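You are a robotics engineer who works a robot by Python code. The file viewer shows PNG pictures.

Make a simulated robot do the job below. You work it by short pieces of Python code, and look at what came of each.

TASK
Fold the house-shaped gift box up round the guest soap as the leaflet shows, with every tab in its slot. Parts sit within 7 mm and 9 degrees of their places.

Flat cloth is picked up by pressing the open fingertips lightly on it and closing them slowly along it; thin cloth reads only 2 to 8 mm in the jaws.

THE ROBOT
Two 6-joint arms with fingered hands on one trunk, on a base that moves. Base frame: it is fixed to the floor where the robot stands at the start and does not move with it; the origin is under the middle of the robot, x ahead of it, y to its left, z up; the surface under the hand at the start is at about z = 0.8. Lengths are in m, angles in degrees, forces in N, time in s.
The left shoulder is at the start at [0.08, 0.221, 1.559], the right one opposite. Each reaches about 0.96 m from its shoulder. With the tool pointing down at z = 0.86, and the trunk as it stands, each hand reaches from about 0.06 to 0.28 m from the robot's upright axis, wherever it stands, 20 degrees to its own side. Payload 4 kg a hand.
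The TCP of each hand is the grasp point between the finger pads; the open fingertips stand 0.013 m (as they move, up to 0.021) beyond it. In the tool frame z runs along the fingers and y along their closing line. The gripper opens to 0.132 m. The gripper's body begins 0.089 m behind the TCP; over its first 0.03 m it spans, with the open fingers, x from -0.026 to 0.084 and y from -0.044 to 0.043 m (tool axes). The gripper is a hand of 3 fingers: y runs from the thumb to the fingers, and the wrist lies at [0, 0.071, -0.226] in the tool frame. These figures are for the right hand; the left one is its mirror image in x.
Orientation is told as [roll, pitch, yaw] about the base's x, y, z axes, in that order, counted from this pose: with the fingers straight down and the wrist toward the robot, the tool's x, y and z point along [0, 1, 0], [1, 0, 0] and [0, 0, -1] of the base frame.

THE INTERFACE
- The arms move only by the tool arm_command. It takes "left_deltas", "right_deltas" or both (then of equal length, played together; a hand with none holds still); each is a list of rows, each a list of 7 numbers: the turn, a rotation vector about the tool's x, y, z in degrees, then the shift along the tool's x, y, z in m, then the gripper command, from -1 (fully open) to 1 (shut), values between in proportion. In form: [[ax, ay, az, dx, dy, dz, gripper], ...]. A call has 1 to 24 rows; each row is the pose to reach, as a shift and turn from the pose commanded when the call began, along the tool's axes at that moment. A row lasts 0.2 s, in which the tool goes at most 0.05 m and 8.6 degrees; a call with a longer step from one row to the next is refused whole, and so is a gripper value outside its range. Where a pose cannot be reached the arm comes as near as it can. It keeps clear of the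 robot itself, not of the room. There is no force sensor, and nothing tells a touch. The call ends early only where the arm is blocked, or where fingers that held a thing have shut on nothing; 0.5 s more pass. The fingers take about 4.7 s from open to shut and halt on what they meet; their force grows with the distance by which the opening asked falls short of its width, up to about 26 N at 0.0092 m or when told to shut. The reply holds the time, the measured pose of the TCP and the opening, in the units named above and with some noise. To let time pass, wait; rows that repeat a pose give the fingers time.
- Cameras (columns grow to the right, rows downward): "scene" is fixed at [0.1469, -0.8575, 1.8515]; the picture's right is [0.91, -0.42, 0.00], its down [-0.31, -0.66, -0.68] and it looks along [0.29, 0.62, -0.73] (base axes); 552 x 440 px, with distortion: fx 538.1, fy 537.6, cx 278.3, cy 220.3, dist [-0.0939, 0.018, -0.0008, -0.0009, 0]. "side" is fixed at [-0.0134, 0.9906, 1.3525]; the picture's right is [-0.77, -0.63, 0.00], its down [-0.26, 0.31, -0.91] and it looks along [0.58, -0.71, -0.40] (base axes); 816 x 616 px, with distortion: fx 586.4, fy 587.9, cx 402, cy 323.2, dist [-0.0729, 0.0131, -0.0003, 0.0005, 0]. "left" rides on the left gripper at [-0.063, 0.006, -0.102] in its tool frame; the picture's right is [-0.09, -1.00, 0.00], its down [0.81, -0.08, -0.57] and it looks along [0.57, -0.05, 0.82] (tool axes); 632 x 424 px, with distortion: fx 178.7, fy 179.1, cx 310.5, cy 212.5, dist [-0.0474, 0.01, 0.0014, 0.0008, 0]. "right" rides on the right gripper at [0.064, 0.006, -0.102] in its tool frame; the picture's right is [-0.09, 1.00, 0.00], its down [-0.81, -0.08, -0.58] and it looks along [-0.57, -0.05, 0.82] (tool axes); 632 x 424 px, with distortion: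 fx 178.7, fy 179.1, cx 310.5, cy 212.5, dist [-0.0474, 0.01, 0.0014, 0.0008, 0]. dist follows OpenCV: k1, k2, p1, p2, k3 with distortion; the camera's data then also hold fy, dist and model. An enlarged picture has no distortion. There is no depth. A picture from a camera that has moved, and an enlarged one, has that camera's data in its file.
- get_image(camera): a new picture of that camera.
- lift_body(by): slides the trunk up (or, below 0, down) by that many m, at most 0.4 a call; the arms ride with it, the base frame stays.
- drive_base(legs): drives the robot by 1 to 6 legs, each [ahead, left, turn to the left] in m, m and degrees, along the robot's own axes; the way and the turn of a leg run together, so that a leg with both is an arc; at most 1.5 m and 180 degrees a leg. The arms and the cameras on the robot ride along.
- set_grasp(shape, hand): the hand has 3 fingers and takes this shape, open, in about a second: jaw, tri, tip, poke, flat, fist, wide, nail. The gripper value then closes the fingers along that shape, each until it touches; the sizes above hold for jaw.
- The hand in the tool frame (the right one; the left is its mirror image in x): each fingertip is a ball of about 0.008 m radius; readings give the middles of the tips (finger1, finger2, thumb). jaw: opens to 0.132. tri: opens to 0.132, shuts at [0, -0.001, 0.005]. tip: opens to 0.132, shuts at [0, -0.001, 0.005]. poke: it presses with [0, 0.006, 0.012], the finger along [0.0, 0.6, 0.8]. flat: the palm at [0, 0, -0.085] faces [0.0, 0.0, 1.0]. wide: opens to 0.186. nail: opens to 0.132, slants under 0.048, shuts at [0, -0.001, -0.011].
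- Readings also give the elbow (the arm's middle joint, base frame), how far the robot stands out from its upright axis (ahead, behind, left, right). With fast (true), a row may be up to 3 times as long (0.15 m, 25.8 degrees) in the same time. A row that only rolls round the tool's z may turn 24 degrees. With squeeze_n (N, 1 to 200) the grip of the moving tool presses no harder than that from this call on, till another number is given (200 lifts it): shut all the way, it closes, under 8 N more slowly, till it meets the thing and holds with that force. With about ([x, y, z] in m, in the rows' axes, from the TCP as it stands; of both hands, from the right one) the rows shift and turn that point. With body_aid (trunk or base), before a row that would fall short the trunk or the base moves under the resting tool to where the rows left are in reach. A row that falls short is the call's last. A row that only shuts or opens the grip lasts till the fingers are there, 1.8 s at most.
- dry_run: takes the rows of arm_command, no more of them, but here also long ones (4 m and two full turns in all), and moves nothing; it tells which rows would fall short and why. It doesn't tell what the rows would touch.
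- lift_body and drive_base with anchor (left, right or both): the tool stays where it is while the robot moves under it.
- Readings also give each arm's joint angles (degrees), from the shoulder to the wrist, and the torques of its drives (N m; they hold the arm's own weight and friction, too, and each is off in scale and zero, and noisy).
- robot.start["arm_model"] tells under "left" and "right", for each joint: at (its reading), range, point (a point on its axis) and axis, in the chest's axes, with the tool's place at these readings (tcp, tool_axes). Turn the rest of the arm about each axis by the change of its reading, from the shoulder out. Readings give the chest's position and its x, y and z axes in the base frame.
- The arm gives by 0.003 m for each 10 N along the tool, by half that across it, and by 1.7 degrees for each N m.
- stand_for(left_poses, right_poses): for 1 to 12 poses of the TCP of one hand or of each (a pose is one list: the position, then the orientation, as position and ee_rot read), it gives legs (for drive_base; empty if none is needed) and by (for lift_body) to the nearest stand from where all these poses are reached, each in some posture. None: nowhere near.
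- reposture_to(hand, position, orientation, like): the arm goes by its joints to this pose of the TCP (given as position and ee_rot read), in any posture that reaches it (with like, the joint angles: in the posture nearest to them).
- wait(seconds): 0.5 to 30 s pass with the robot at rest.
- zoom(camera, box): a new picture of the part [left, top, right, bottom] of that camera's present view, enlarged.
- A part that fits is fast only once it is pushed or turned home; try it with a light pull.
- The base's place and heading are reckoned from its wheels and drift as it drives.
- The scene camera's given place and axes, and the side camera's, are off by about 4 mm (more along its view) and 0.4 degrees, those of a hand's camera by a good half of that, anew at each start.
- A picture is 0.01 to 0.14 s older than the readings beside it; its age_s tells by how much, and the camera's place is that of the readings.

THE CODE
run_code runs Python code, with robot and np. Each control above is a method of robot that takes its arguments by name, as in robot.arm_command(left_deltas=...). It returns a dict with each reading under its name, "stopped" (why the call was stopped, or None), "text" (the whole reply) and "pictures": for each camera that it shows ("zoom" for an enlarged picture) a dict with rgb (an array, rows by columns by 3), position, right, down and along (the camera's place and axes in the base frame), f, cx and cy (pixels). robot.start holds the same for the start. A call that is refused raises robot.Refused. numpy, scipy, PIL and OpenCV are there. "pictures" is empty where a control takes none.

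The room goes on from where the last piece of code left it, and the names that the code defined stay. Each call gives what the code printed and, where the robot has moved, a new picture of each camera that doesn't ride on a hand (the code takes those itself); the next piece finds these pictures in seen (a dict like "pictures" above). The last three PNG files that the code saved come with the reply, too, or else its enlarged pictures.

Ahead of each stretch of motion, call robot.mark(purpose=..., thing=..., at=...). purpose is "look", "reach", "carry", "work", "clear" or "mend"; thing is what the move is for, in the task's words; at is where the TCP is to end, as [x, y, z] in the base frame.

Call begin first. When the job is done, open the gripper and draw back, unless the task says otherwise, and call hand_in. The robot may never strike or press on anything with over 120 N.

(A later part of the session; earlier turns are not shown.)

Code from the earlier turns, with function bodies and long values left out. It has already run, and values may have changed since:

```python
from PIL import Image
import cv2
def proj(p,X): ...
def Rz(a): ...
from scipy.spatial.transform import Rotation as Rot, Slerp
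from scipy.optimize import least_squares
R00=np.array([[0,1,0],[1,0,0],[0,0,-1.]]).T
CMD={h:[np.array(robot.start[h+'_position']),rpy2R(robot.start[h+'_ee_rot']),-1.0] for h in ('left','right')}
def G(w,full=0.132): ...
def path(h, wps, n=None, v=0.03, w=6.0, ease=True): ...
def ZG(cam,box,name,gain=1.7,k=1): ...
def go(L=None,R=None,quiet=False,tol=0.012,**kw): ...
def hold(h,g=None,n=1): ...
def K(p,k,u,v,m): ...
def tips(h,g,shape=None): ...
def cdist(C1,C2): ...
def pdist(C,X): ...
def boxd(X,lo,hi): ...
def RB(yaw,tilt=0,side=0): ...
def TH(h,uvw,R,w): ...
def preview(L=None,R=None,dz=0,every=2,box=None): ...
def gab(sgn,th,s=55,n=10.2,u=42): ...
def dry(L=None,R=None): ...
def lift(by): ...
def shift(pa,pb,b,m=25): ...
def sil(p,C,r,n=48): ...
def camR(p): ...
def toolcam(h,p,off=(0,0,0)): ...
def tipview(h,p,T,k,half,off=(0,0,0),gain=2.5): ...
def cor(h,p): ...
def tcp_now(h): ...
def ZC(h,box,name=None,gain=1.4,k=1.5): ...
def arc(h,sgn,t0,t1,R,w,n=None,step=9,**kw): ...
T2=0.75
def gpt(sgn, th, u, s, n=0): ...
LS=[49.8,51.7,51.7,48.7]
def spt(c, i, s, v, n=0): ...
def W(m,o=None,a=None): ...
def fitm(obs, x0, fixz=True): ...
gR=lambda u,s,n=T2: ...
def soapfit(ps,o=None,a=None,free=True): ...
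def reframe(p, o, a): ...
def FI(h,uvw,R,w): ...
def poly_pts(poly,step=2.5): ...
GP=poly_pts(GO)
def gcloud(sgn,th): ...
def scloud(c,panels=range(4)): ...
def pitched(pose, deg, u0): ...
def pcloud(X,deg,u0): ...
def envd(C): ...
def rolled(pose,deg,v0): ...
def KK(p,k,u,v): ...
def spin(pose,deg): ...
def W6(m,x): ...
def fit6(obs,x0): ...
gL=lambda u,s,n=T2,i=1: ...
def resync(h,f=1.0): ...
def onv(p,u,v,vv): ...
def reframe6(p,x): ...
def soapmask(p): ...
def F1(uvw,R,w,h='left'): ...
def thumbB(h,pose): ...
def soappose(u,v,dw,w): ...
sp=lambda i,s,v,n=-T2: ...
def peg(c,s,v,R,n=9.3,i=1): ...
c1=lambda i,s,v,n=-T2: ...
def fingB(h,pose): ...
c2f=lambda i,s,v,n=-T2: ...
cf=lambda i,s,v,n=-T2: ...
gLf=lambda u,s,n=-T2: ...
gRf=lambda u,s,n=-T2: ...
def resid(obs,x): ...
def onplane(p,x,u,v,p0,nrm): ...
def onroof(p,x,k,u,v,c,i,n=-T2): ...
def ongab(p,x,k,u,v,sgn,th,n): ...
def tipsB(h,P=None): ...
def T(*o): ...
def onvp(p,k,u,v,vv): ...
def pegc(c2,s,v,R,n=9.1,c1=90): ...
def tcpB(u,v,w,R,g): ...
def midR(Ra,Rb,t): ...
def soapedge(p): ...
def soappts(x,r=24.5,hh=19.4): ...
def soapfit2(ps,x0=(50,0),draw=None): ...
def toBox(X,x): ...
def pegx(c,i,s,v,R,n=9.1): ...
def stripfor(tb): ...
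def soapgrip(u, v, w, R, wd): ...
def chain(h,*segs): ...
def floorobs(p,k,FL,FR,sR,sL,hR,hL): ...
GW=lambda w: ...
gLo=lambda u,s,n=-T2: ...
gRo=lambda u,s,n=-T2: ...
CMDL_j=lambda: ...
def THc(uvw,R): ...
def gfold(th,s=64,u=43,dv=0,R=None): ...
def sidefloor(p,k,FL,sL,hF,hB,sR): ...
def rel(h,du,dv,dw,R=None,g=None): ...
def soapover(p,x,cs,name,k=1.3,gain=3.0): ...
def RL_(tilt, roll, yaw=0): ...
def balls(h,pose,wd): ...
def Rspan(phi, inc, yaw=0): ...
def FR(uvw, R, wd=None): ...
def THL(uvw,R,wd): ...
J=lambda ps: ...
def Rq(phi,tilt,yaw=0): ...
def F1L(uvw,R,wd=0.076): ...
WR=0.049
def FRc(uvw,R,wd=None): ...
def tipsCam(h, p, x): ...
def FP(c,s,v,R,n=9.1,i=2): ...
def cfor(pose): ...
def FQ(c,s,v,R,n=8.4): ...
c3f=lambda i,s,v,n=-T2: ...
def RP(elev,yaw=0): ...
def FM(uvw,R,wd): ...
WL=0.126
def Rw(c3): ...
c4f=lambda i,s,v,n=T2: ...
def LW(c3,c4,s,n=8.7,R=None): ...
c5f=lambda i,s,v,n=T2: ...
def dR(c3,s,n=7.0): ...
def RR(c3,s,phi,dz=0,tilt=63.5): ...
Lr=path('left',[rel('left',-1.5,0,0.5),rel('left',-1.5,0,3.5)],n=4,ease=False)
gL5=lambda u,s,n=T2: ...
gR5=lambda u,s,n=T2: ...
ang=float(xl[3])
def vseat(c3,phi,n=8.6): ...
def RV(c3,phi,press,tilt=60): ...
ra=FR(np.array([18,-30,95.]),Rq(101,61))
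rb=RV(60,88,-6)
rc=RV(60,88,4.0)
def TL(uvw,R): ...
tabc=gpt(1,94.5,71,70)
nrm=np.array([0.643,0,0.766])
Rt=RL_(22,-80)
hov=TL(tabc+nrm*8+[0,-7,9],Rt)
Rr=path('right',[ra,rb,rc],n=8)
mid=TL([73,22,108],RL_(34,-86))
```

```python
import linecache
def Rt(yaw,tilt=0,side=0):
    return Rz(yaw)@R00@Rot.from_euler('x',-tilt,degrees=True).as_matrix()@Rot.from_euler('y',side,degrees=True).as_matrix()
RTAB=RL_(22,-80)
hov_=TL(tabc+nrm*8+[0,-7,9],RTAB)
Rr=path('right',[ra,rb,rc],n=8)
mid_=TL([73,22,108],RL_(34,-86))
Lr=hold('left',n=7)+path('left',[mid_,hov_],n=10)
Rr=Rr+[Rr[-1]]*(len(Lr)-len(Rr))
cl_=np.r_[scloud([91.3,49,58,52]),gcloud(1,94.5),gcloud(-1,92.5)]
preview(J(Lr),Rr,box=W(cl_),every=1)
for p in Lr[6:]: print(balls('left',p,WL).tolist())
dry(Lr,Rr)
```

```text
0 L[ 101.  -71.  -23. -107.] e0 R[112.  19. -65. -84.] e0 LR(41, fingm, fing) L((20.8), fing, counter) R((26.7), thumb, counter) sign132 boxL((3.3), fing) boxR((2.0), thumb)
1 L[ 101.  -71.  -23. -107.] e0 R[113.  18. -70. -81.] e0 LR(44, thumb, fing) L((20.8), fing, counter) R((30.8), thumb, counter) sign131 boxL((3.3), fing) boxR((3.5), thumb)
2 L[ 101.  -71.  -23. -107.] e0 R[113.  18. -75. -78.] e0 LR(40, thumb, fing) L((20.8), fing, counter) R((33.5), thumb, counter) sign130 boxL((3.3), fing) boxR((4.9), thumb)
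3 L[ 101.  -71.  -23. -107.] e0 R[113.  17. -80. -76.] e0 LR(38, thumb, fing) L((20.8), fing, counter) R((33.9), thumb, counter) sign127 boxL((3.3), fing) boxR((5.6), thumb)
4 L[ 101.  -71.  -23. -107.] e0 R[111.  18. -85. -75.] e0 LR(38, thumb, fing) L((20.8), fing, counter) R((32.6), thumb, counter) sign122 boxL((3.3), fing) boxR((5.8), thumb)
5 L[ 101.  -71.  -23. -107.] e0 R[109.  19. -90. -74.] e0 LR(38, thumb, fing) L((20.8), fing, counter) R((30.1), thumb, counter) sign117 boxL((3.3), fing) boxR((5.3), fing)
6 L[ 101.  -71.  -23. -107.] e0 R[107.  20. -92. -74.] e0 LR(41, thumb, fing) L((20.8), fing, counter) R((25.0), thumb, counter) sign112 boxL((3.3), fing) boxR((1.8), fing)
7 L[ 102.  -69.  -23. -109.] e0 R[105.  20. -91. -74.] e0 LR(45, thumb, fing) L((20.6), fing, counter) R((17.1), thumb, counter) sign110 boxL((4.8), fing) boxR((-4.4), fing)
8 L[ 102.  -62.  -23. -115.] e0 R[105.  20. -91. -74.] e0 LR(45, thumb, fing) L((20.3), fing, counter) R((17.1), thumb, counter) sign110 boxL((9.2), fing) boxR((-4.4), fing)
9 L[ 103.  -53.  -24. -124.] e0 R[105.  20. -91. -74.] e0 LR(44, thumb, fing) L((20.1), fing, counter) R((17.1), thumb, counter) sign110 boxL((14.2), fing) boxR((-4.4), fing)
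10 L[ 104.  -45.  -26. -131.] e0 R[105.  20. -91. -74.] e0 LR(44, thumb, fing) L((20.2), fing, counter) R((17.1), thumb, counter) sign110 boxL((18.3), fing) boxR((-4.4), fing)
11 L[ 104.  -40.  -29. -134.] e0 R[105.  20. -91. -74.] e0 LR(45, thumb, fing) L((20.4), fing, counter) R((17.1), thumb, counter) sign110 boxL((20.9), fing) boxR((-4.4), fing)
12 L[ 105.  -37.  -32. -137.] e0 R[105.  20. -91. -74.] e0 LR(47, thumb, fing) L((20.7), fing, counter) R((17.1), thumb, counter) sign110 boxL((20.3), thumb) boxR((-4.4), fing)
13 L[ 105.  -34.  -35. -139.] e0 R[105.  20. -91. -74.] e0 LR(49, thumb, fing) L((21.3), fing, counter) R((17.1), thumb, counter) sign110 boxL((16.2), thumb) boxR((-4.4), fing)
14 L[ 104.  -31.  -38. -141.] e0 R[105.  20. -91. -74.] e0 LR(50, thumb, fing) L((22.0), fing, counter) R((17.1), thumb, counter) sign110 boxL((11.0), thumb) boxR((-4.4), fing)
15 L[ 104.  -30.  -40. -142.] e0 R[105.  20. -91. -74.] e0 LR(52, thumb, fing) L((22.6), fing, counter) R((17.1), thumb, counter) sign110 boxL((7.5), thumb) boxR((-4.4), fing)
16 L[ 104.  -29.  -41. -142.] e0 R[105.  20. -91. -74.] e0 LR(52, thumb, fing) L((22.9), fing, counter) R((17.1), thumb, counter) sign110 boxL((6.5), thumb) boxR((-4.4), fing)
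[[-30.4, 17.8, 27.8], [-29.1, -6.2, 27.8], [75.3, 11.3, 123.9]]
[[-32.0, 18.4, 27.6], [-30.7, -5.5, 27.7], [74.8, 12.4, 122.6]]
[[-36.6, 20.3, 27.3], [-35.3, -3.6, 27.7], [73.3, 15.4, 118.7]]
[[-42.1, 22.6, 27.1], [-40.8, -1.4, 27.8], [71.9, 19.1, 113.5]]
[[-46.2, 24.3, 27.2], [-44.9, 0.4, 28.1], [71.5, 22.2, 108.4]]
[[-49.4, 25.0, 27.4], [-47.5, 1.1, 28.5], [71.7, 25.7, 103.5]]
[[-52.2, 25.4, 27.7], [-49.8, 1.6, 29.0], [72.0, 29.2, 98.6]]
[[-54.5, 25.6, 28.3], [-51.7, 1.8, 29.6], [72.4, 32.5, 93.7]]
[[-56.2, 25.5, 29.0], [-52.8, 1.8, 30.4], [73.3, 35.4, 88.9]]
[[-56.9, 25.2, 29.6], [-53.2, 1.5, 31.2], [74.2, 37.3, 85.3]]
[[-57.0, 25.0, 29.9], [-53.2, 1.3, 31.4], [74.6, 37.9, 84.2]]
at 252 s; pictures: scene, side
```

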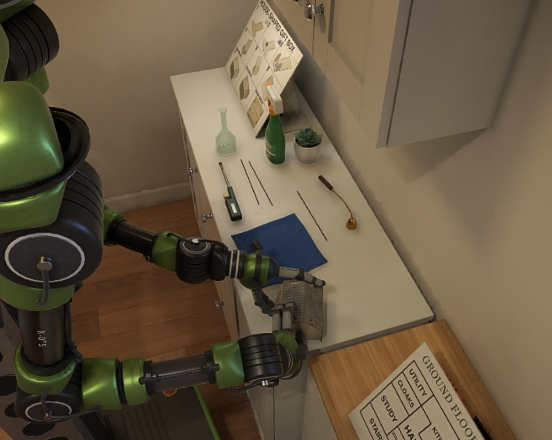

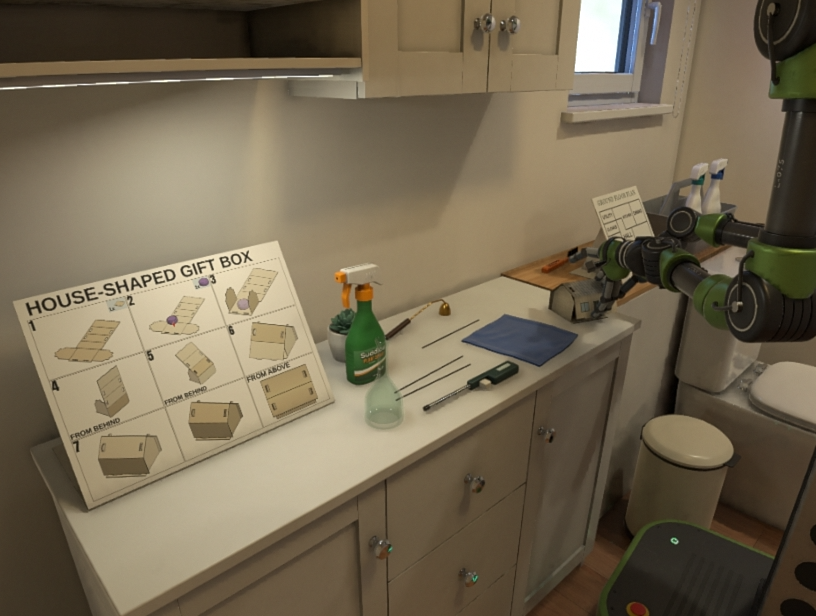

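```python
rc=RV(60,88,3.0)
Rr=path('right',[ra,rb,rc],n=8)
Rr=Rr+[Rr[-1]]*(len(Lr)-len(Rr))
robot.mark(purpose='mend',thing='left gable of the gift box',at=list(map(float,hov_[0])))
r=go(Lr,Rr)
print(tipsB('left'),tipsB('right'))
ps=ZG('side',[540,265,630,335],'s.png',1.9,1.3)
pl=ZC('left',[190,40,460,260],'l.png')
pr=ZC('right',[190,60,400,260],'r.png')
```

```text
NOTE ["left joints allow a turn about the tool's z of: [10.0, -120.0]", "right joints allow a turn about the tool's z of: [50.0, -80.0]"]
left [0.4593, -0.2364, 0.8655] [4.2, 22.1, 161.6] w 0.1248 err mm [-0.1 -0.1  1.2] deg 0.49 
   q [-44.0, -7.2, 0.0, 104.1, -30.4, -40.6, -140.9] tq [0.22, 4.66, -1.33, 6.6, -0.35, 0.68, 0.12] 
   tips [[-0.0121, 0.0715, 0.0046], [0.0123, 0.071, 0.0044], [0.0003, -0.0722, 0.0039]]
right [0.4515, -0.3184, 0.8619] [4.3, -60.5, 57.1] w 0.0493 err mm [-0.3  0.7  3. ] deg 0.59 
   q [14.9, -11.3, 0.0, 105.7, 20.3, -90.9, -74.2] tq [-0.21, 2.36, -1.25, 5.84, -0.8, -0.25, 0.07] 
   tips [[0.0128, 0.0332, 0.0055], [-0.0123, 0.0335, 0.005], [-0.0002, -0.0335, 0.0037]]
t 255.9 stopped None chest [0.0014, -0.1634, 1.4213]
[[-57.4  24.8  30.7]
 [-53.1   0.8  32.8]
 [ 75.1  37.7  86.3]] [[ 29.3 -28.9  85.8]
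 [ 54.4 -29.1  85.3]
 [ 40.3 -63.2  28.1]]
at 256 s; pictures: scene, side, s.png, l.png, r.png
```

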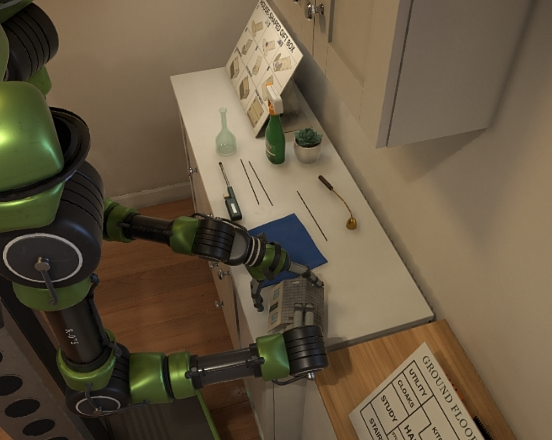

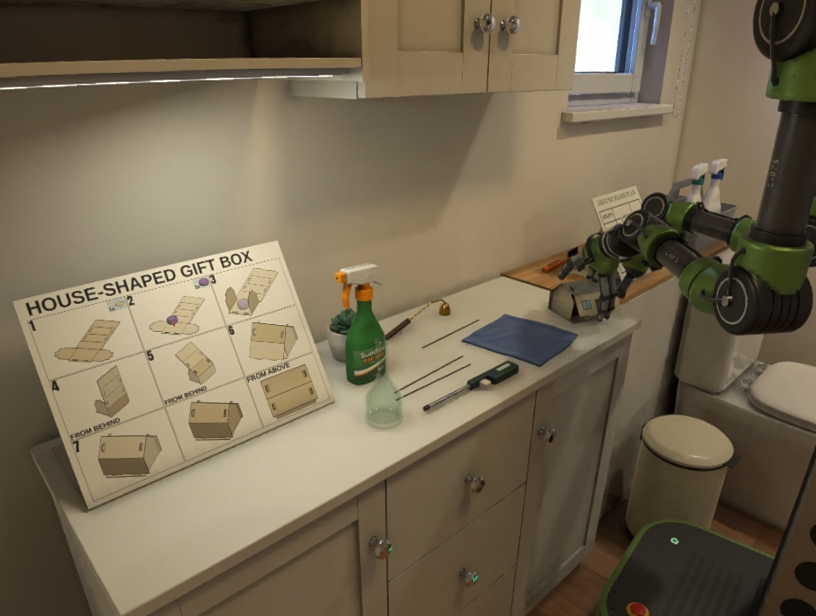

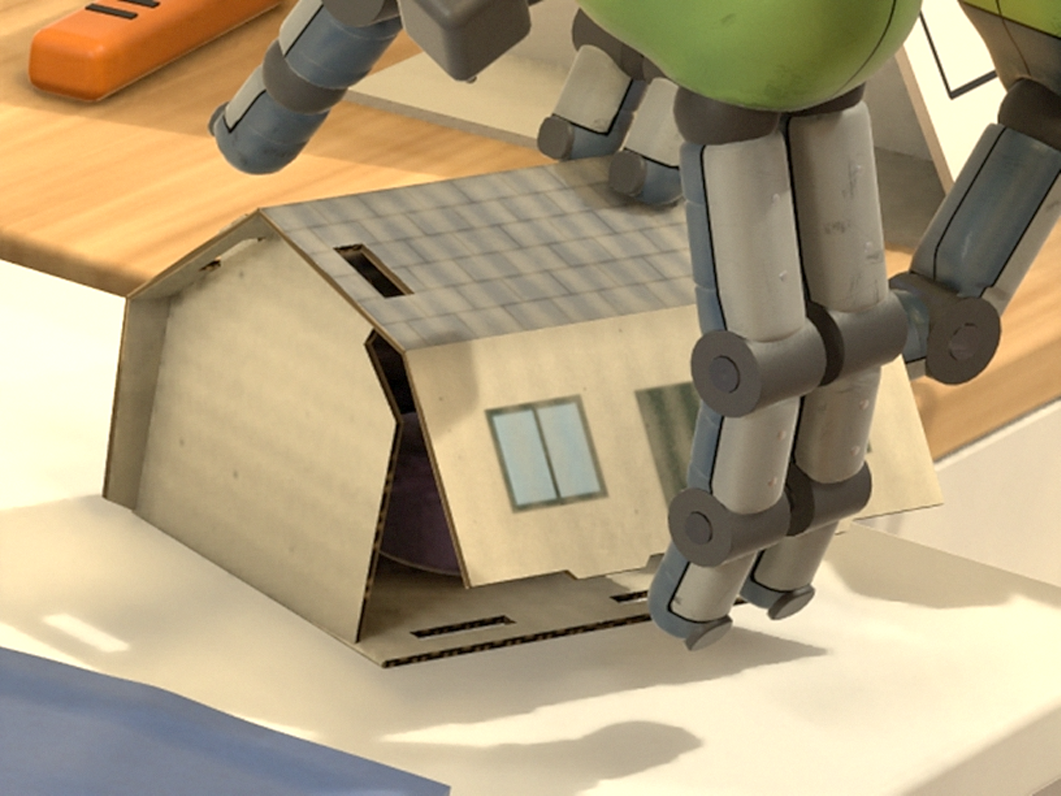

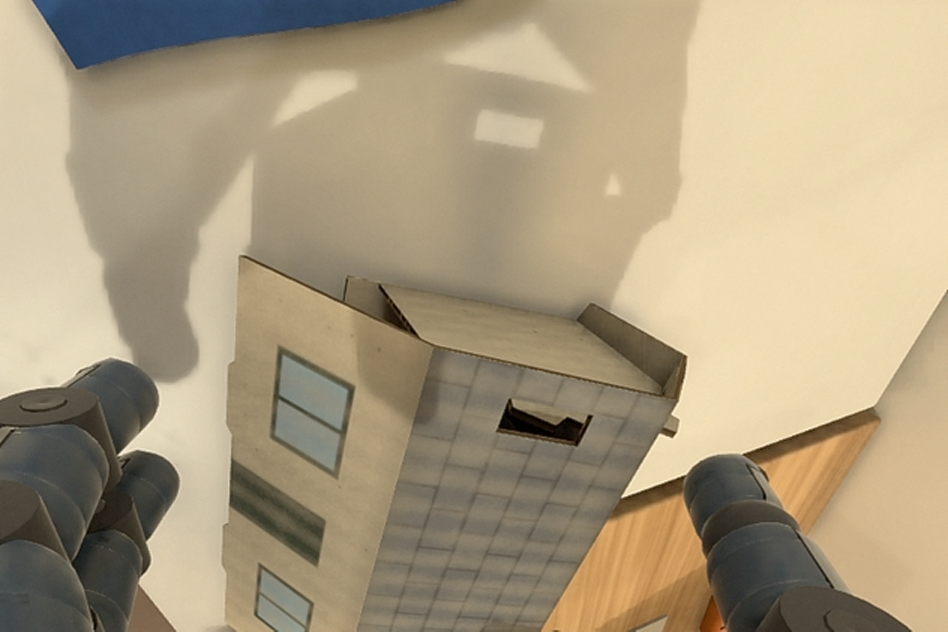

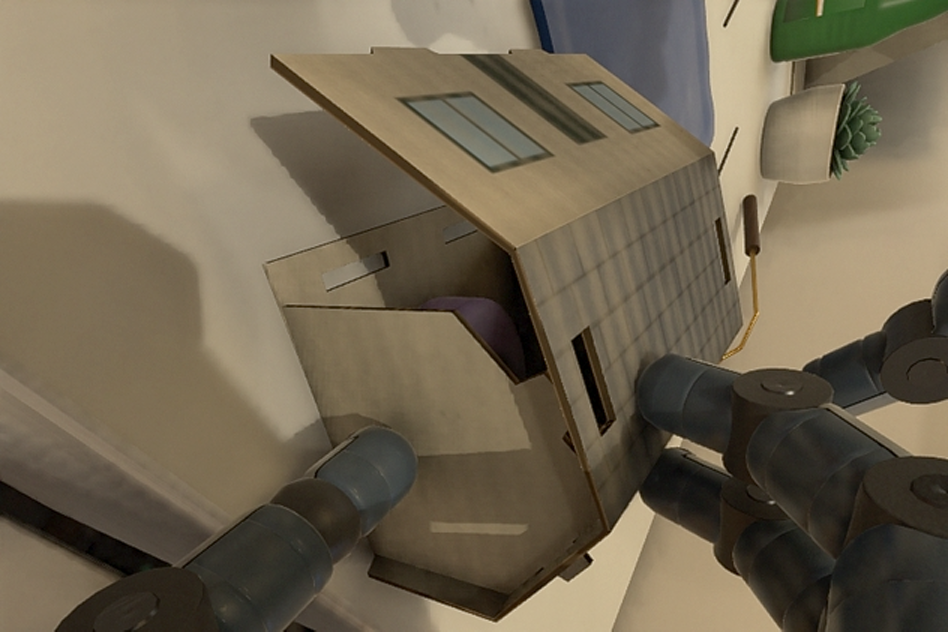

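```python
obs=[K(pl,1.5,241,255,c5f(3,48.7,57.6,0)),K(pl,1.5,432,343,c5f(2,51.7,57.6,0)),K(pl,1.5,676,398,c5f(1,51.7,57.6,0)),K(pl,1.5,687,356,c5f(0,49.8,57.6,0)),K(pl,1.5,591,303,c5f(0,0,57.6,0)),K(pl,1.5,347,276,[0,50,0]),K(pl,1.5,383,284,gL5(9.2,0.75)),K(pl,1.5,577,319,gL5(85.8,0.75))]
def fitq(obs,x0,prior=(0,0,0.7,1.5,1.5,0),pp=None):
    x00=np.r_[np.zeros(6),x0];wv=np.r_[prior,pp if pp is not None else np.full(len(x0),0.02)]
    def f(x): return np.r_[np.concatenate([proj(p,W6(m(x[6:]) if callable(m) else list(m),x))[0]-[u,v] for p,u,v,m in obs]),(x-x00)*wv]
    s=least_squares(f,x00);print('dO',s.x[:3].round(1),'rpy',s.x[3:6].round(1),'par',s.x[6:].round(1),'res',np.abs(s.fun[:2*len(obs)]).max().round(1));return s.x
xl=fitq(obs,[49,55,94.5,92.5,45,91.3]);resid(obs,xl)
print(tipsCam('left',pl,xl))
pl2=ZC('left',[350,130,430,200],'l2.png',1.5,1.5)
def over(p,x,lines,name,k=1.5,gain=1.5):
    im=(255*np.clip(p['rgb']/255*gain,0,1)**0.8).astype(np.uint8);im=cv2.resize(im,None,fx=k,fy=k,interpolation=cv2.INTER_CUBIC)
    for pts,col in lines:
        uv=np.array([(proj(p,W6(list(q),x))[0]+.5)*k-.5 for q in pts])
        for a in uv: cv2.circle(im,tuple(int(round(t)) for t in a),2,col,-1)
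    Image.fromarray(im).save(name)
print([g for g in GP if g[0]>60 and g[1]>55])
over(pl2,xl,[([gpt(1,94.5,67,73,.75),gpt(1,94.5,75,67,.75),gpt(1,94.5,67,73,-.75),gpt(1,94.5,75,67,-.75)],(255,0,0))],'l2.png')
```

```text
dO [ 1.7 -0.3  0.3] rpy [-0.5 -0.7  0.3] par [ 49.4  54.  107.6  92.5  40.2  90.8] res 2.0
[ 0. -1.] [-0.   0.5] [-0.1  0.4] [ 0.3 -0.2] [-2.  -1.7] [2.  1.6] [-1.5 -0.9] [1.1 1. ] 
[[-57.3  24.7  31.6]
 [-53.1   0.7  33.3]
 [ 75.9  36.4  85.7]]
[array([61.7, 57.5]), array([61.7, 60. ]), array([61.7, 62.5]), array([61.7, 65. ]), array([61.7, 67.5]), array([64.2, 57.5]), array([64.2, 60. ]), array([64.2, 62.5]), array([64.2, 65. ]), array([64.2, 67.5]), array([64.2, 70. ]), array([66.7, 57.5]), array([66.7, 60. ]), array([66.7, 62.5]), array([66.7, 65. ]), array([66.7, 67.5]), array([66.7, 70. ]), array([66.7, 72.5]), array([69.2, 57.5]), array([69.2, 60. ]), array([69.2, 62.5]), array([69.2, 65. ]), array([69.2, 67.5]), array([69.2, 70. ]), array([71.7, 57.5]), array([71.7, 60. ]), array([71.7, 62.5]), array([71.7, 65. ]), array([71.7, 67.5]), array([74.2, 57.5]), array([61. , 69.3]), array([61. , 69.3]), array([63.1   , 70.5333]), array([65.2   , 71.7667]), array([67.3, 73. ]), array([67.3, 73. ]), array([69.15, 71.5 ]), array([71., 70.]), array([72.85, 68.5 ]), array([74.7, 67. ]), array([74.7, 67. ]), array([74.025, 65.25 ]), array([73.35, 63.5 ]), array([72.675, 61.75 ]), array([72., 60.]), array([72., 60.]), array([73.725 , 58.5625]), array([75.45 , 57.125]), array([77.175 , 55.6875])]
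at 256 s; pictures: l2.png
```

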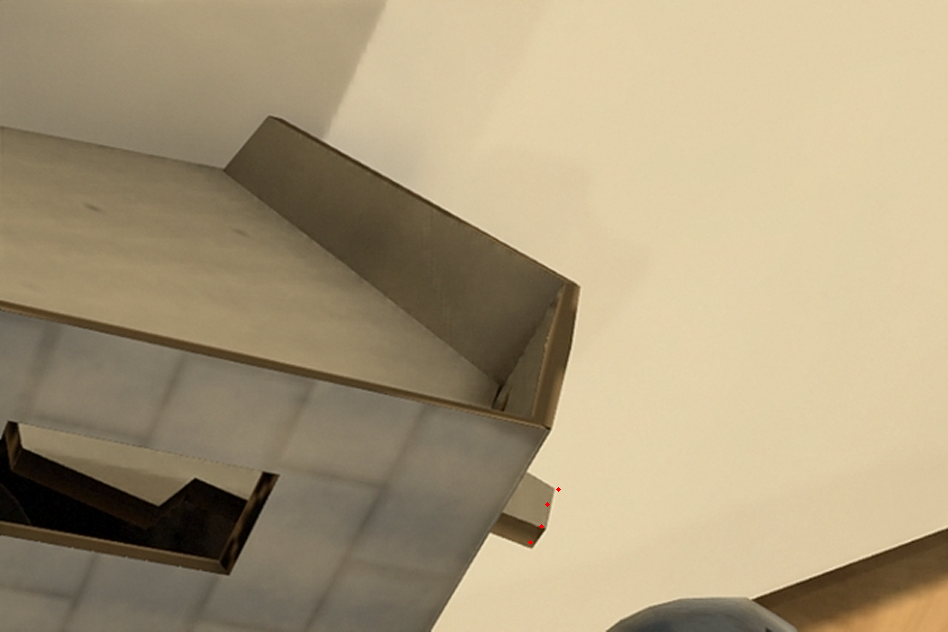

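```python
Lr=chain('left',([rel('left',-1.7,-0.3,-12.3)],4,True),([rel('left',-1.7,4.1,-12.6)],5,True))
robot.mark(purpose='mend',thing='left gable of the gift box',at=list(map(float,Lr[-1][0])))
r=go(Lr,None)
print(tipsB('left'),tipsB('right'))
ps=ZG('side',[540,265,630,335],'s.png',1.9,1.3)
pl=ZC('left',[190,40,460,260],'l.png')
pl2=ZC('left',[325,130,435,215],'l2.png',1.5,1.5)
```

```text
NOTE ["left joints allow a turn about the tool's z of: [10.0, -130.0]"]
left [0.459, -0.2323, 0.8522] [4.0, 22.2, 161.4] w 0.1258 err mm [-0.9 -0.4  0.5] deg 0.56 
   q [-43.3, -7.7, 0.0, 102.3, -31.0, -38.2, -140.3] tq [1.6, 4.54, -1.35, 6.22, -0.54, 0.21, -0.02] 
   tips [[-0.0121, 0.0715, 0.0046], [0.0123, 0.071, 0.0044], [0.0003, -0.0722, 0.0039]]
t 258.3 stopped None chest [0.0013, -0.1636, 1.4213]
[[-59.6  28.5  17.4]
 [-55.4   4.5  19.3]
 [ 72.8  40.9  73.1]] [[ 30.4 -29.4  84.5]
 [ 54.4 -28.8  85.9]
 [ 40.2 -62.9  28.6]]
at 258 s; pictures: scene, side, s.png, l.png, l2.png
```

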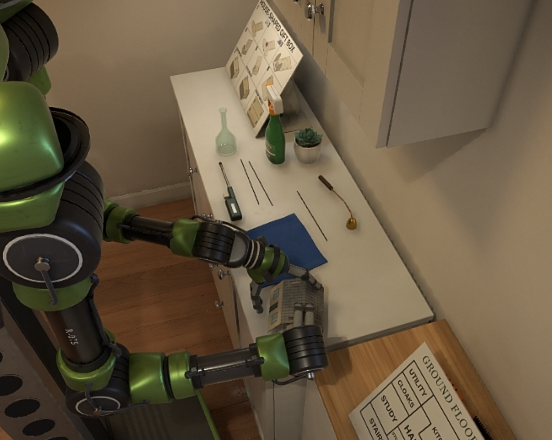

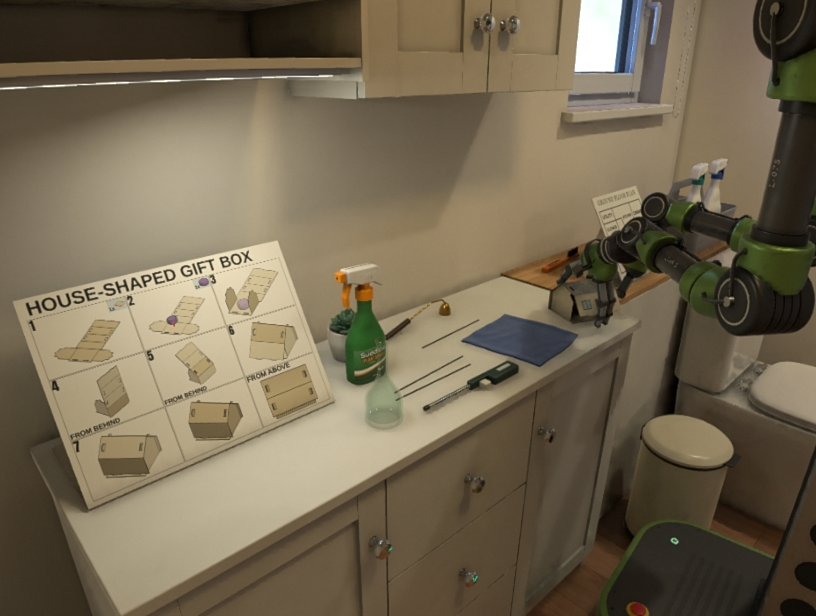

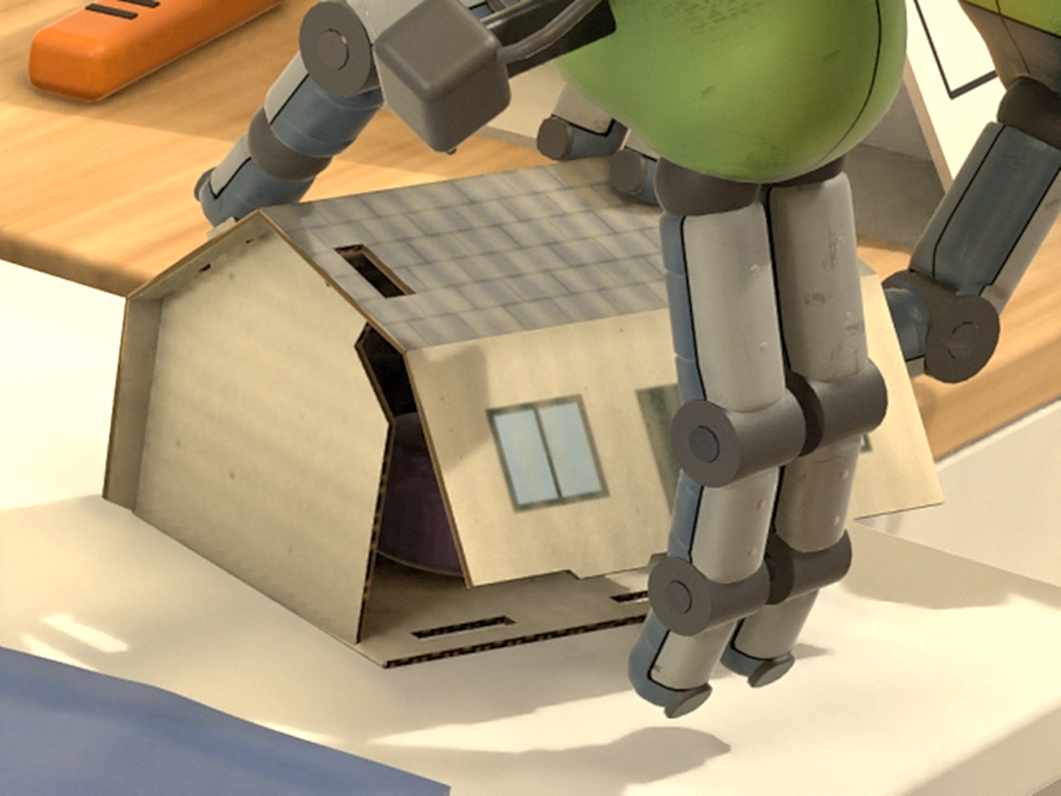

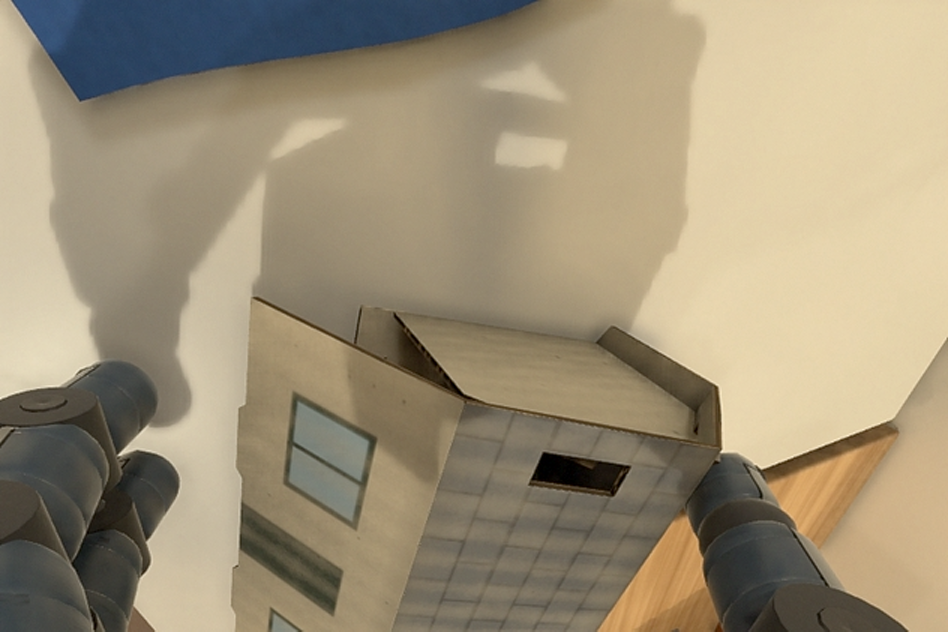

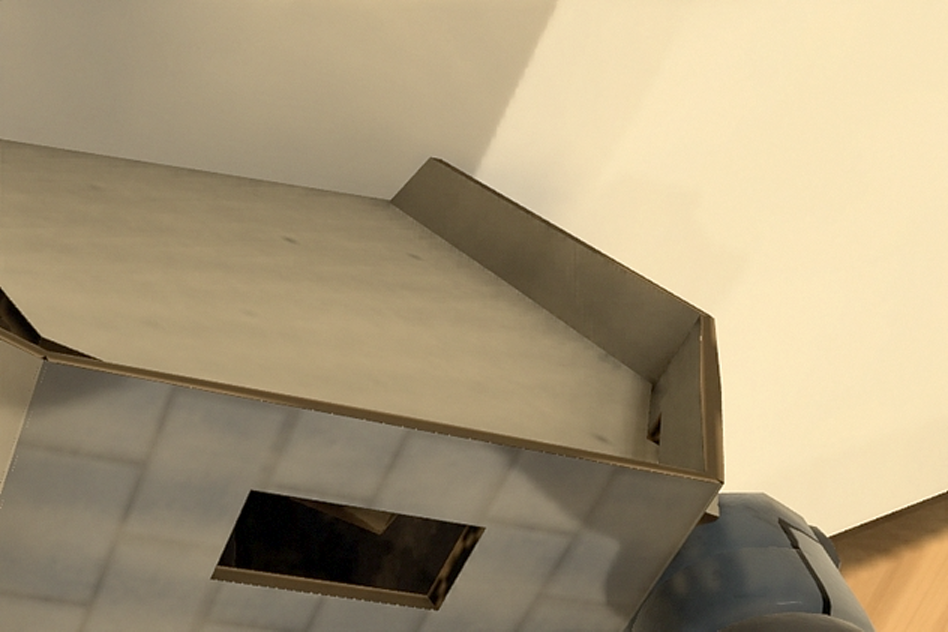

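```python
obs=[K(pl,1.5,253,296,c5f(3,48.7,57.6,0.75)),K(pl,1.5,466,400,c5f(2,51.7,57.6,0.5)),K(pl,1.5,720,451,c5f(1,51.7,57.6,0.75)),K(pl,1.5,718,388,c5f(0,49.8,57.6,0.75)),K(pl,1.5,613,326,c5f(0,0,57.6,0)),K(pl,1.5,360,306,[0,50,0]),K(pl,1.5,397,312,gL5(9.2,0.75)),K(pl,1.5,596,342,gL5(85.8,0.75)),K(pl2,1.5,384,534,gL5(27.7,73,-.75))]
xl=fitq(obs,[49,55,92,92.5,40,91]);resid(obs,xl)
pr=ZC('right',[190,60,400,260],'r.png')
obr=[K(pr,1.5,273,55,c5f(3,48.7,-57.6,0.75)),K(pr,1.5,517,249,c5f(2,51.7,-57.6,0.75)),K(pr,1.5,611,528,c5f(1,51.7,-57.6,0.75)),K(pr,1.5,499,620,c5f(0,49.8,-57.6,0.75)),K(pr,1.5,370,573,c5f(0,0,-57.6,0)),K(pr,1.5,267,264,[0,-50,0]),K(pr,1.5,286,307,gR5(9.2,0.75)),K(pr,1.5,453,312,gR5(9.2,48.4)),K(pr,1.5,516,385,gR5(20.3,67))]
xr=fitq(obr[:-1],[49,55,92,92.5,40,91]);resid(obr,xr)
print(tipsCam('right',pr,xr))
for c3_,ph in [(54,88),(60,88),(66,94),(68,96),(70,98),(70,102),(80,102),(80,108)]:
    print(c3_,ph,vseat(c3_,ph))
print([g.round(1).tolist() for g in GP[-60:]])
```

```text
dO [0.9 0.2 1.9] rpy [-0.   0.2  0.2] par [50.6 53.5 91.9 92.5 40.2 90.8] res 3.8
[-0.1 -1.1] [-0.8  0.9] [0.7 0.1] [1.1 0.6] [-3.8 -1.8] [3.2 1.7] [-0.3 -0.8] [0.8 0.6] [-0.4 -0.2] 
dO [ 1.3  0.1 -0. ] rpy [ 0.1 -0.7  0.8] par [51.1 52.7 92.  92.4 39.9 89.9] res 3.7
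[-1.1 -0.1] [ 0.7 -0. ] [0.3 0.5] [1.7 0.1] [-3.7 -2.2] [2.9 1.5] [-0.7  0.8] [-0.5 -0.9] [19.4 -9.9] 
[[ 31.3 -28.5  83.5]
 [ 55.3 -28.3  84.6]
 [ 40.  -62.3  27.6]]
54 88 (array([ 3.9, 13.5]), array([ 31.496 , -28.    ,  86.8914]))
60 88 (array([ 5.5, 11.7]), array([ 32.7068, -28.    ,  85.8933]))
66 94 (array([ 4.3, 12.3]), array([ 31.8516, -28.    ,  84.1536]))
68 96 (array([ 4. , 12.4]), array([ 31.6444, -28.    ,  83.5597]))
70 98 (array([ 3.6, 12.6]), array([ 31.4743, -28.    ,  82.962 ]))
70 102 (array([ 2. , 13.7]), array([ 30.4892, -28.    ,  82.3818]))
80 102 (array([ 4.3, 11.6]), array([ 32.253 , -28.    ,  80.9278]))
80 108 (array([ 2. , 13.1]), array([ 31.1407, -28.    ,  79.9778]))
[[75.5, 57.1], [77.2, 55.7], [78.9, 54.2], [80.6, 52.8], [82.4, 51.4], [84.1, 49.9], [85.8, 48.5], [85.8, 48.5], [85.8, 46.1], [85.8, 43.6], [85.8, 41.2], [85.8, 38.8], [85.8, 36.4], [85.8, 33.9], [85.8, 31.5], [85.8, 29.1], [85.8, 26.7], [85.8, 24.2], [85.8, 21.8], [85.8, 19.4], [85.8, 17.0], [85.8, 14.5], [85.8, 12.1], [85.8, 9.7], [85.8, 7.3], [85.8, 4.9], [85.8, 2.4], [85.8, 0.0], [85.8, 0.0], [83.3, 0.0], [80.9, 0.0], [78.4, 0.0], [75.9, 0.0], [73.4, 0.0], [71.0, 0.0], [68.5, 0.0], [66.0, 0.0], [63.6, 0.0], [61.1, 0.0], [58.6, 0.0], [56.1, 0.0], [53.7, 0.0], [51.2, 0.0], [48.7, 0.0], [46.3, 0.0], [43.8, 0.0], [41.3, 0.0], [38.9, 0.0], [36.4, 0.0], [33.9, 0.0], [31.4, 0.0], [29.0, 0.0], [26.5, 0.0], [24.0, 0.0], [21.6, 0.0], [19.1, 0.0], [16.6, 0.0], [14.1, 0.0], [11.7, 0.0], [9.2, 0.0]]
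at 258 s; pictures: r.png
```

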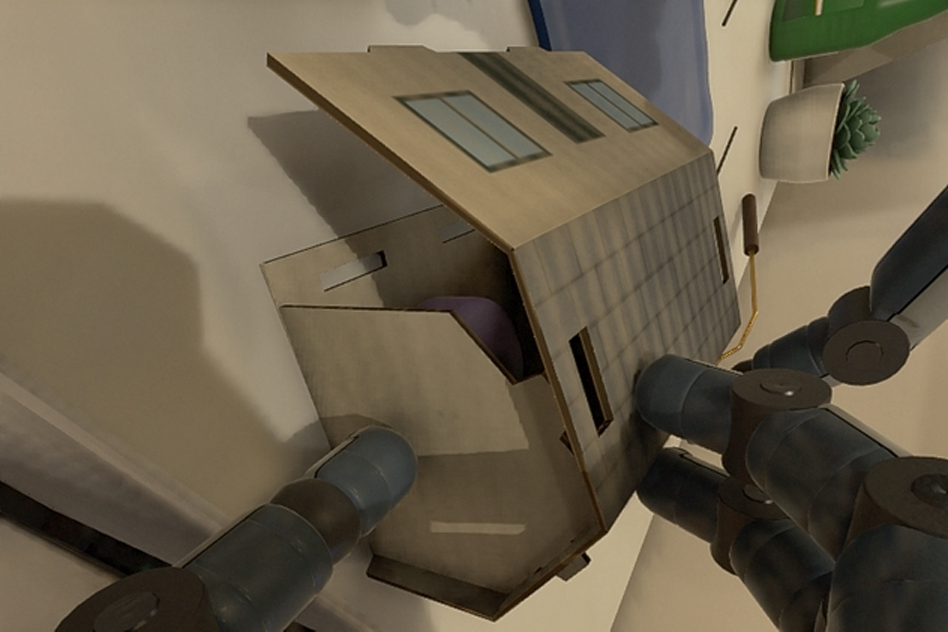

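```python
def rollR(phi,du=0,dv=0,dw=0,tilt=60):
    P,R_,g=CMD['right'];t=tips('right',G(WR))[1]+[-0.012,0,0]
    piv=P+R_@t;Rn=Rq(phi,tilt)
    return (piv+Rz(ang)@np.array([du,dv,dw])/1000-Rn@t,Rn,g)
tg=rollR(98,dw=-1.0)
print(balls('right',CMD['right'],WR),balls('right',tg,WR))
Rr=path('right',[tg],n=6)
preview(J(hold('left',n=6)),Rr,box=W(np.r_[scloud([91,49,68,40]),gcloud(1,92),gcloud(-1,92.5)]))
dry(None,Rr)
robot.mark(purpose='work',thing='second roof panel of the gift box',at=list(map(float,tg[0])))
r=go(None,Rr)
print(tipsB('left'),tipsB('right'))
ps=ZG('side',[540,265,630,335],'s.png',1.9,1.3)
pl=ZC('left',[190,40,460,260],'l.png')
pr=ZC('right',[190,60,400,260],'r.png')
```

```text
[[ 54.7 -29.8  81.4]
 [ 30.7 -29.8  82.2]
 [ 40.7 -63.4  25.6]] [[ 54.7 -29.8  80.4]
 [ 30.9 -29.8  77. ]
 [ 50.6 -63.4  23. ]]
0 L[ 102.  -30.  -39. -141.] e0 R[106.  19. -90. -74.] e0 LR(54, thumb, fing) L((10.3), fing, counter) R((17.8), thumb, counter) sign110 boxL((-2.7), thumb) boxR((-3.9), fing)
2 L[ 102.  -30.  -39. -141.] e0 R[107.  18. -86. -75.] e0 LR(54, thumb, fing) L((10.3), fing, counter) R((16.7), thumb, counter) sign111 boxL((-2.7), thumb) boxR((-4.2), fing)
4 L[ 102.  -30.  -39. -141.] e0 R[108.  17. -81. -76.] e0 LR(54, thumb, fing) L((10.3), fing, counter) R((15.7), thumb, counter) sign111 boxL((-2.7), thumb) boxR((-5.4), fing)
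5 L[ 102.  -30.  -39. -141.] e0 R[108.  17. -80. -76.] e0 LR(54, thumb, fing) L((10.3), fing, counter) R((15.5), thumb, counter) sign112 boxL((-2.7), thumb) boxR((-5.8), fing)
NOTE ["right joints allow a turn about the tool's z of: [70.0, -70.0]"]
right [0.4569, -0.3212, 0.8615] [-15.8, -59.6, 74.6] w 0.0493 err mm [1.1 0.1 5.4] deg 0.61 
   q [13.8, -14.9, 0.0, 108.2, 18.0, -80.5, -76.9] tq [0.67, 1.02, -1.31, 4.23, -1.24, -0.1, 0.04] 
   tips [[0.0122, 0.0327, 0.0046], [-0.0123, 0.0335, 0.005], [-0.0002, -0.0335, 0.0037]]
t 260.2 stopped None chest [-0.0002, -0.1633, 1.4225]
[[-59.9  28.4  17.4]
 [-55.7   4.5  19.5]
 [ 72.6  41.1  73. ]] [[ 31.5 -29.7  83. ]
 [ 55.7 -28.9  86.9]
 [ 51.8 -63.   28. ]]
at 260 s; pictures: scene, side, s.png, l.png, r.png
```

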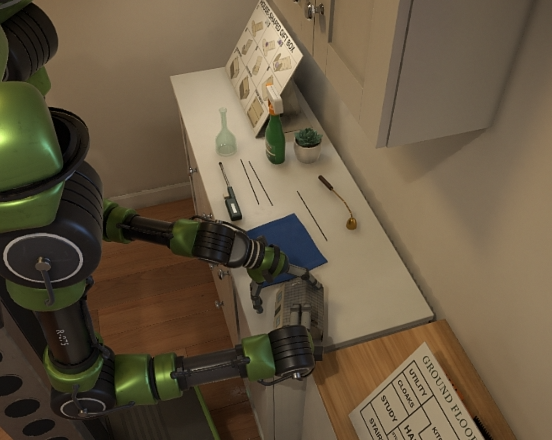

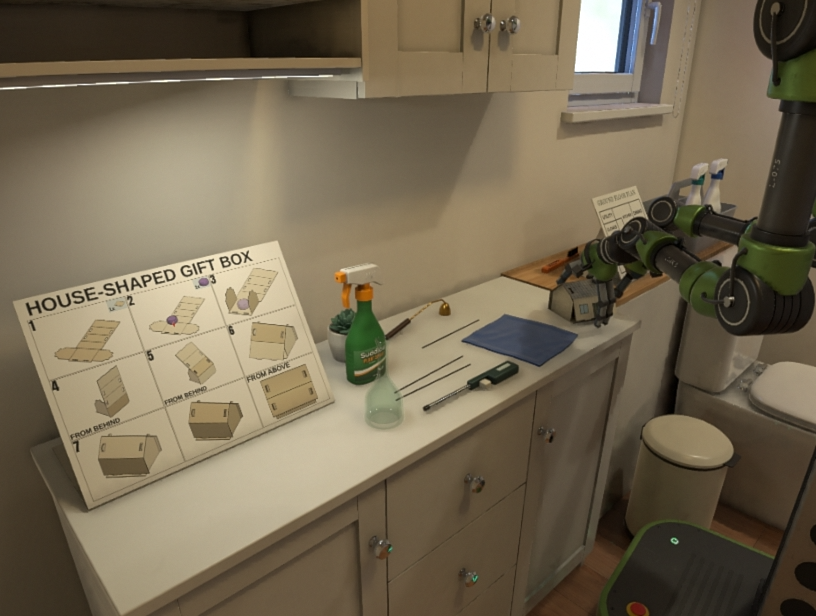

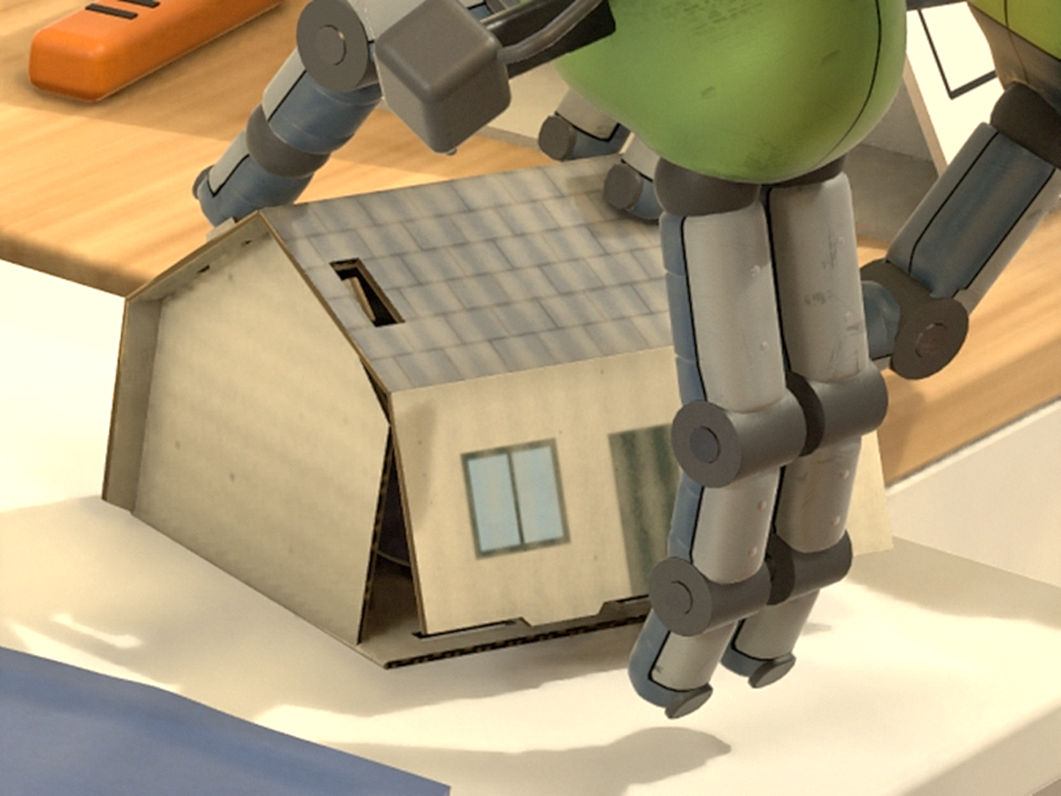

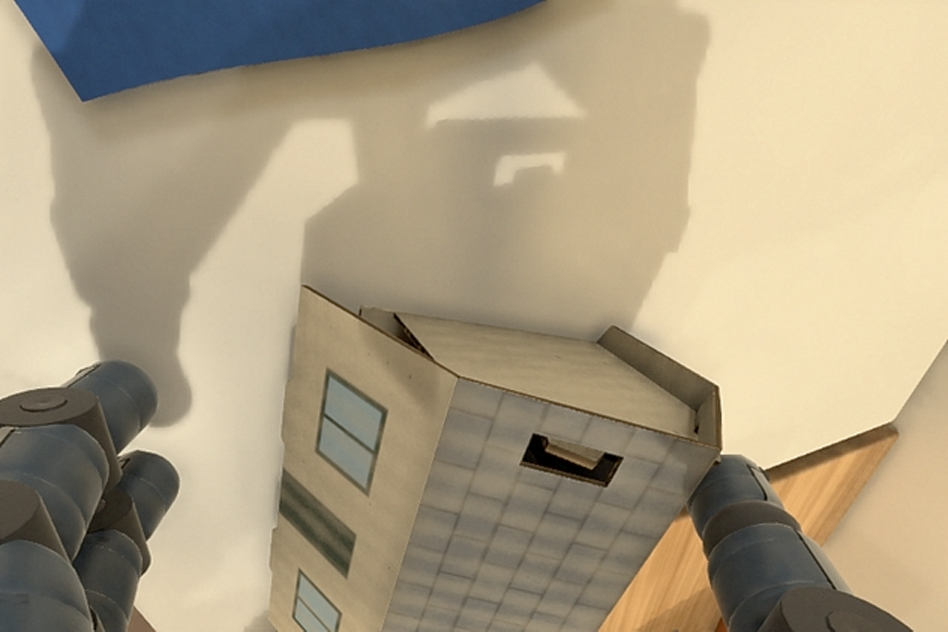

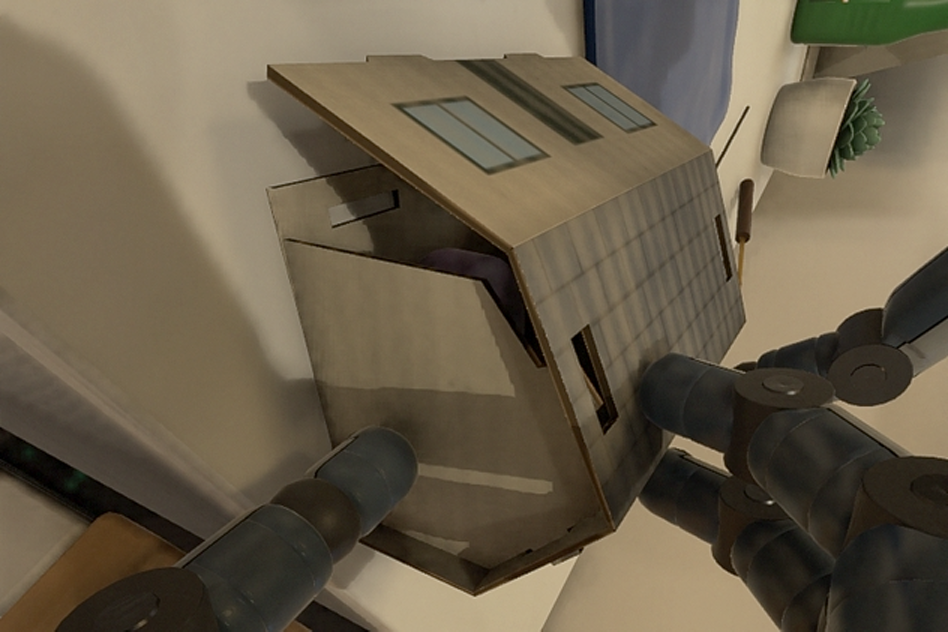

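```python
obs=[K(pl,1.5,303,285,c5f(3,48.7,57.6,0.75)),K(pl,1.5,457,376,c5f(2,51.7,57.6,0.5)),K(pl,1.5,721,452,c5f(1,51.7,57.6,0.75)),K(pl,1.5,719,388,c5f(0,49.8,57.6,0.75)),K(pl,1.5,613,326,c5f(0,0,57.6,0.75)),K(pl,1.5,362,306,[0,50,0]),K(pl,1.5,398,313,gL5(9.2,0.75)),K(pl,1.5,597,342,gL5(85.8,0.75)),K(pl,1.5,592,470,gL5(27.7,73,-.75))]
xl=fitq(obs,[49.5,64,92,92.5,40,91],pp=[1,0,0,1,0,1]);resid(obs,xl)
obr=[K(pr,1.5,268,65,c5f(3,48.7,-57.6,0.75)),K(pr,1.5,513,247,c5f(2,51.7,-57.6,0.75)),K(pr,1.5,615,529,c5f(1,51.7,-57.6,0.75)),K(pr,1.5,476,595,c5f(0,49.8,-57.6,0.75)),K(pr,1.5,270,188,[0,-50,0]),K(pr,1.5,286,240,gR5(9.2,0.75)),K(pr,1.5,481,281,gR5(9.2,48.4))]
xr=fitq(obr,[49.5,64,92,92.5,40,91],pp=[1,0,1,0,0,1]);resid(obr,xr)
print(tipsCam('right',pr,xr))
for c3_ in (64,68,72,75,80):
    print(c3_,[(c4_,spt([91,49.5,c3_,c4_],3,50.9,0)[[0,2]].round(1).tolist(),spt([91,49.5,c3_,c4_],3,38,0,8.7)[[0,2]].round(1).tolist()) for c4_ in (40,50,60,70,76)])
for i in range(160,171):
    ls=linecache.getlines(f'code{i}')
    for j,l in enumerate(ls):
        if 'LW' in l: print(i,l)
```

```text
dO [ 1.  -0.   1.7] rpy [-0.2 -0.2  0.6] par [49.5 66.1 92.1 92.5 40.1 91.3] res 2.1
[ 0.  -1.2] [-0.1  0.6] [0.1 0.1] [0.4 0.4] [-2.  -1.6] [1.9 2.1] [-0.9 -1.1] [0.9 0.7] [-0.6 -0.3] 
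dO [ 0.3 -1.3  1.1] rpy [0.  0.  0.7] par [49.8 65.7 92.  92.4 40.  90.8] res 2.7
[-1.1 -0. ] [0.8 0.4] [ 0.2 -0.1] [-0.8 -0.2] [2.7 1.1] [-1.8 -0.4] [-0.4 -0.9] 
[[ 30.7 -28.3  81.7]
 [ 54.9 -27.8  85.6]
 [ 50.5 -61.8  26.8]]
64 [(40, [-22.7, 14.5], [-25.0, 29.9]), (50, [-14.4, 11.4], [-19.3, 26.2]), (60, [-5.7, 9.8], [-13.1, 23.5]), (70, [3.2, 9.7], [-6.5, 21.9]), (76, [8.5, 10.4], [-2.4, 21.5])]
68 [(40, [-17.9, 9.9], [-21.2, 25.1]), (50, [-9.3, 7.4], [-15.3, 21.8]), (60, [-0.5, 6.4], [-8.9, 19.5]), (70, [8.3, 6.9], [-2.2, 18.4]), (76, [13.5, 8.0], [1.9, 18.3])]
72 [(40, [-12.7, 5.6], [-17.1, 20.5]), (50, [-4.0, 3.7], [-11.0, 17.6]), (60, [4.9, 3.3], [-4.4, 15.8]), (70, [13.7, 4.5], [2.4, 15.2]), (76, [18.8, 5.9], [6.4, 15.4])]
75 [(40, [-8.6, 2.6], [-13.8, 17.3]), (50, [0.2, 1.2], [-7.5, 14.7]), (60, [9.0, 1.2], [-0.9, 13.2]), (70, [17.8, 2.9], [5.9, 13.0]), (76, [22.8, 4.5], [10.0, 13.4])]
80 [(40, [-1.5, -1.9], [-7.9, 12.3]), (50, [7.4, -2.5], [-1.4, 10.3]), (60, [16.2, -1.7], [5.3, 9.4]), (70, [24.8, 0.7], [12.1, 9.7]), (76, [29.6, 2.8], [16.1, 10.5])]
at 260 s; pictures: none, as the robot has not moved
```

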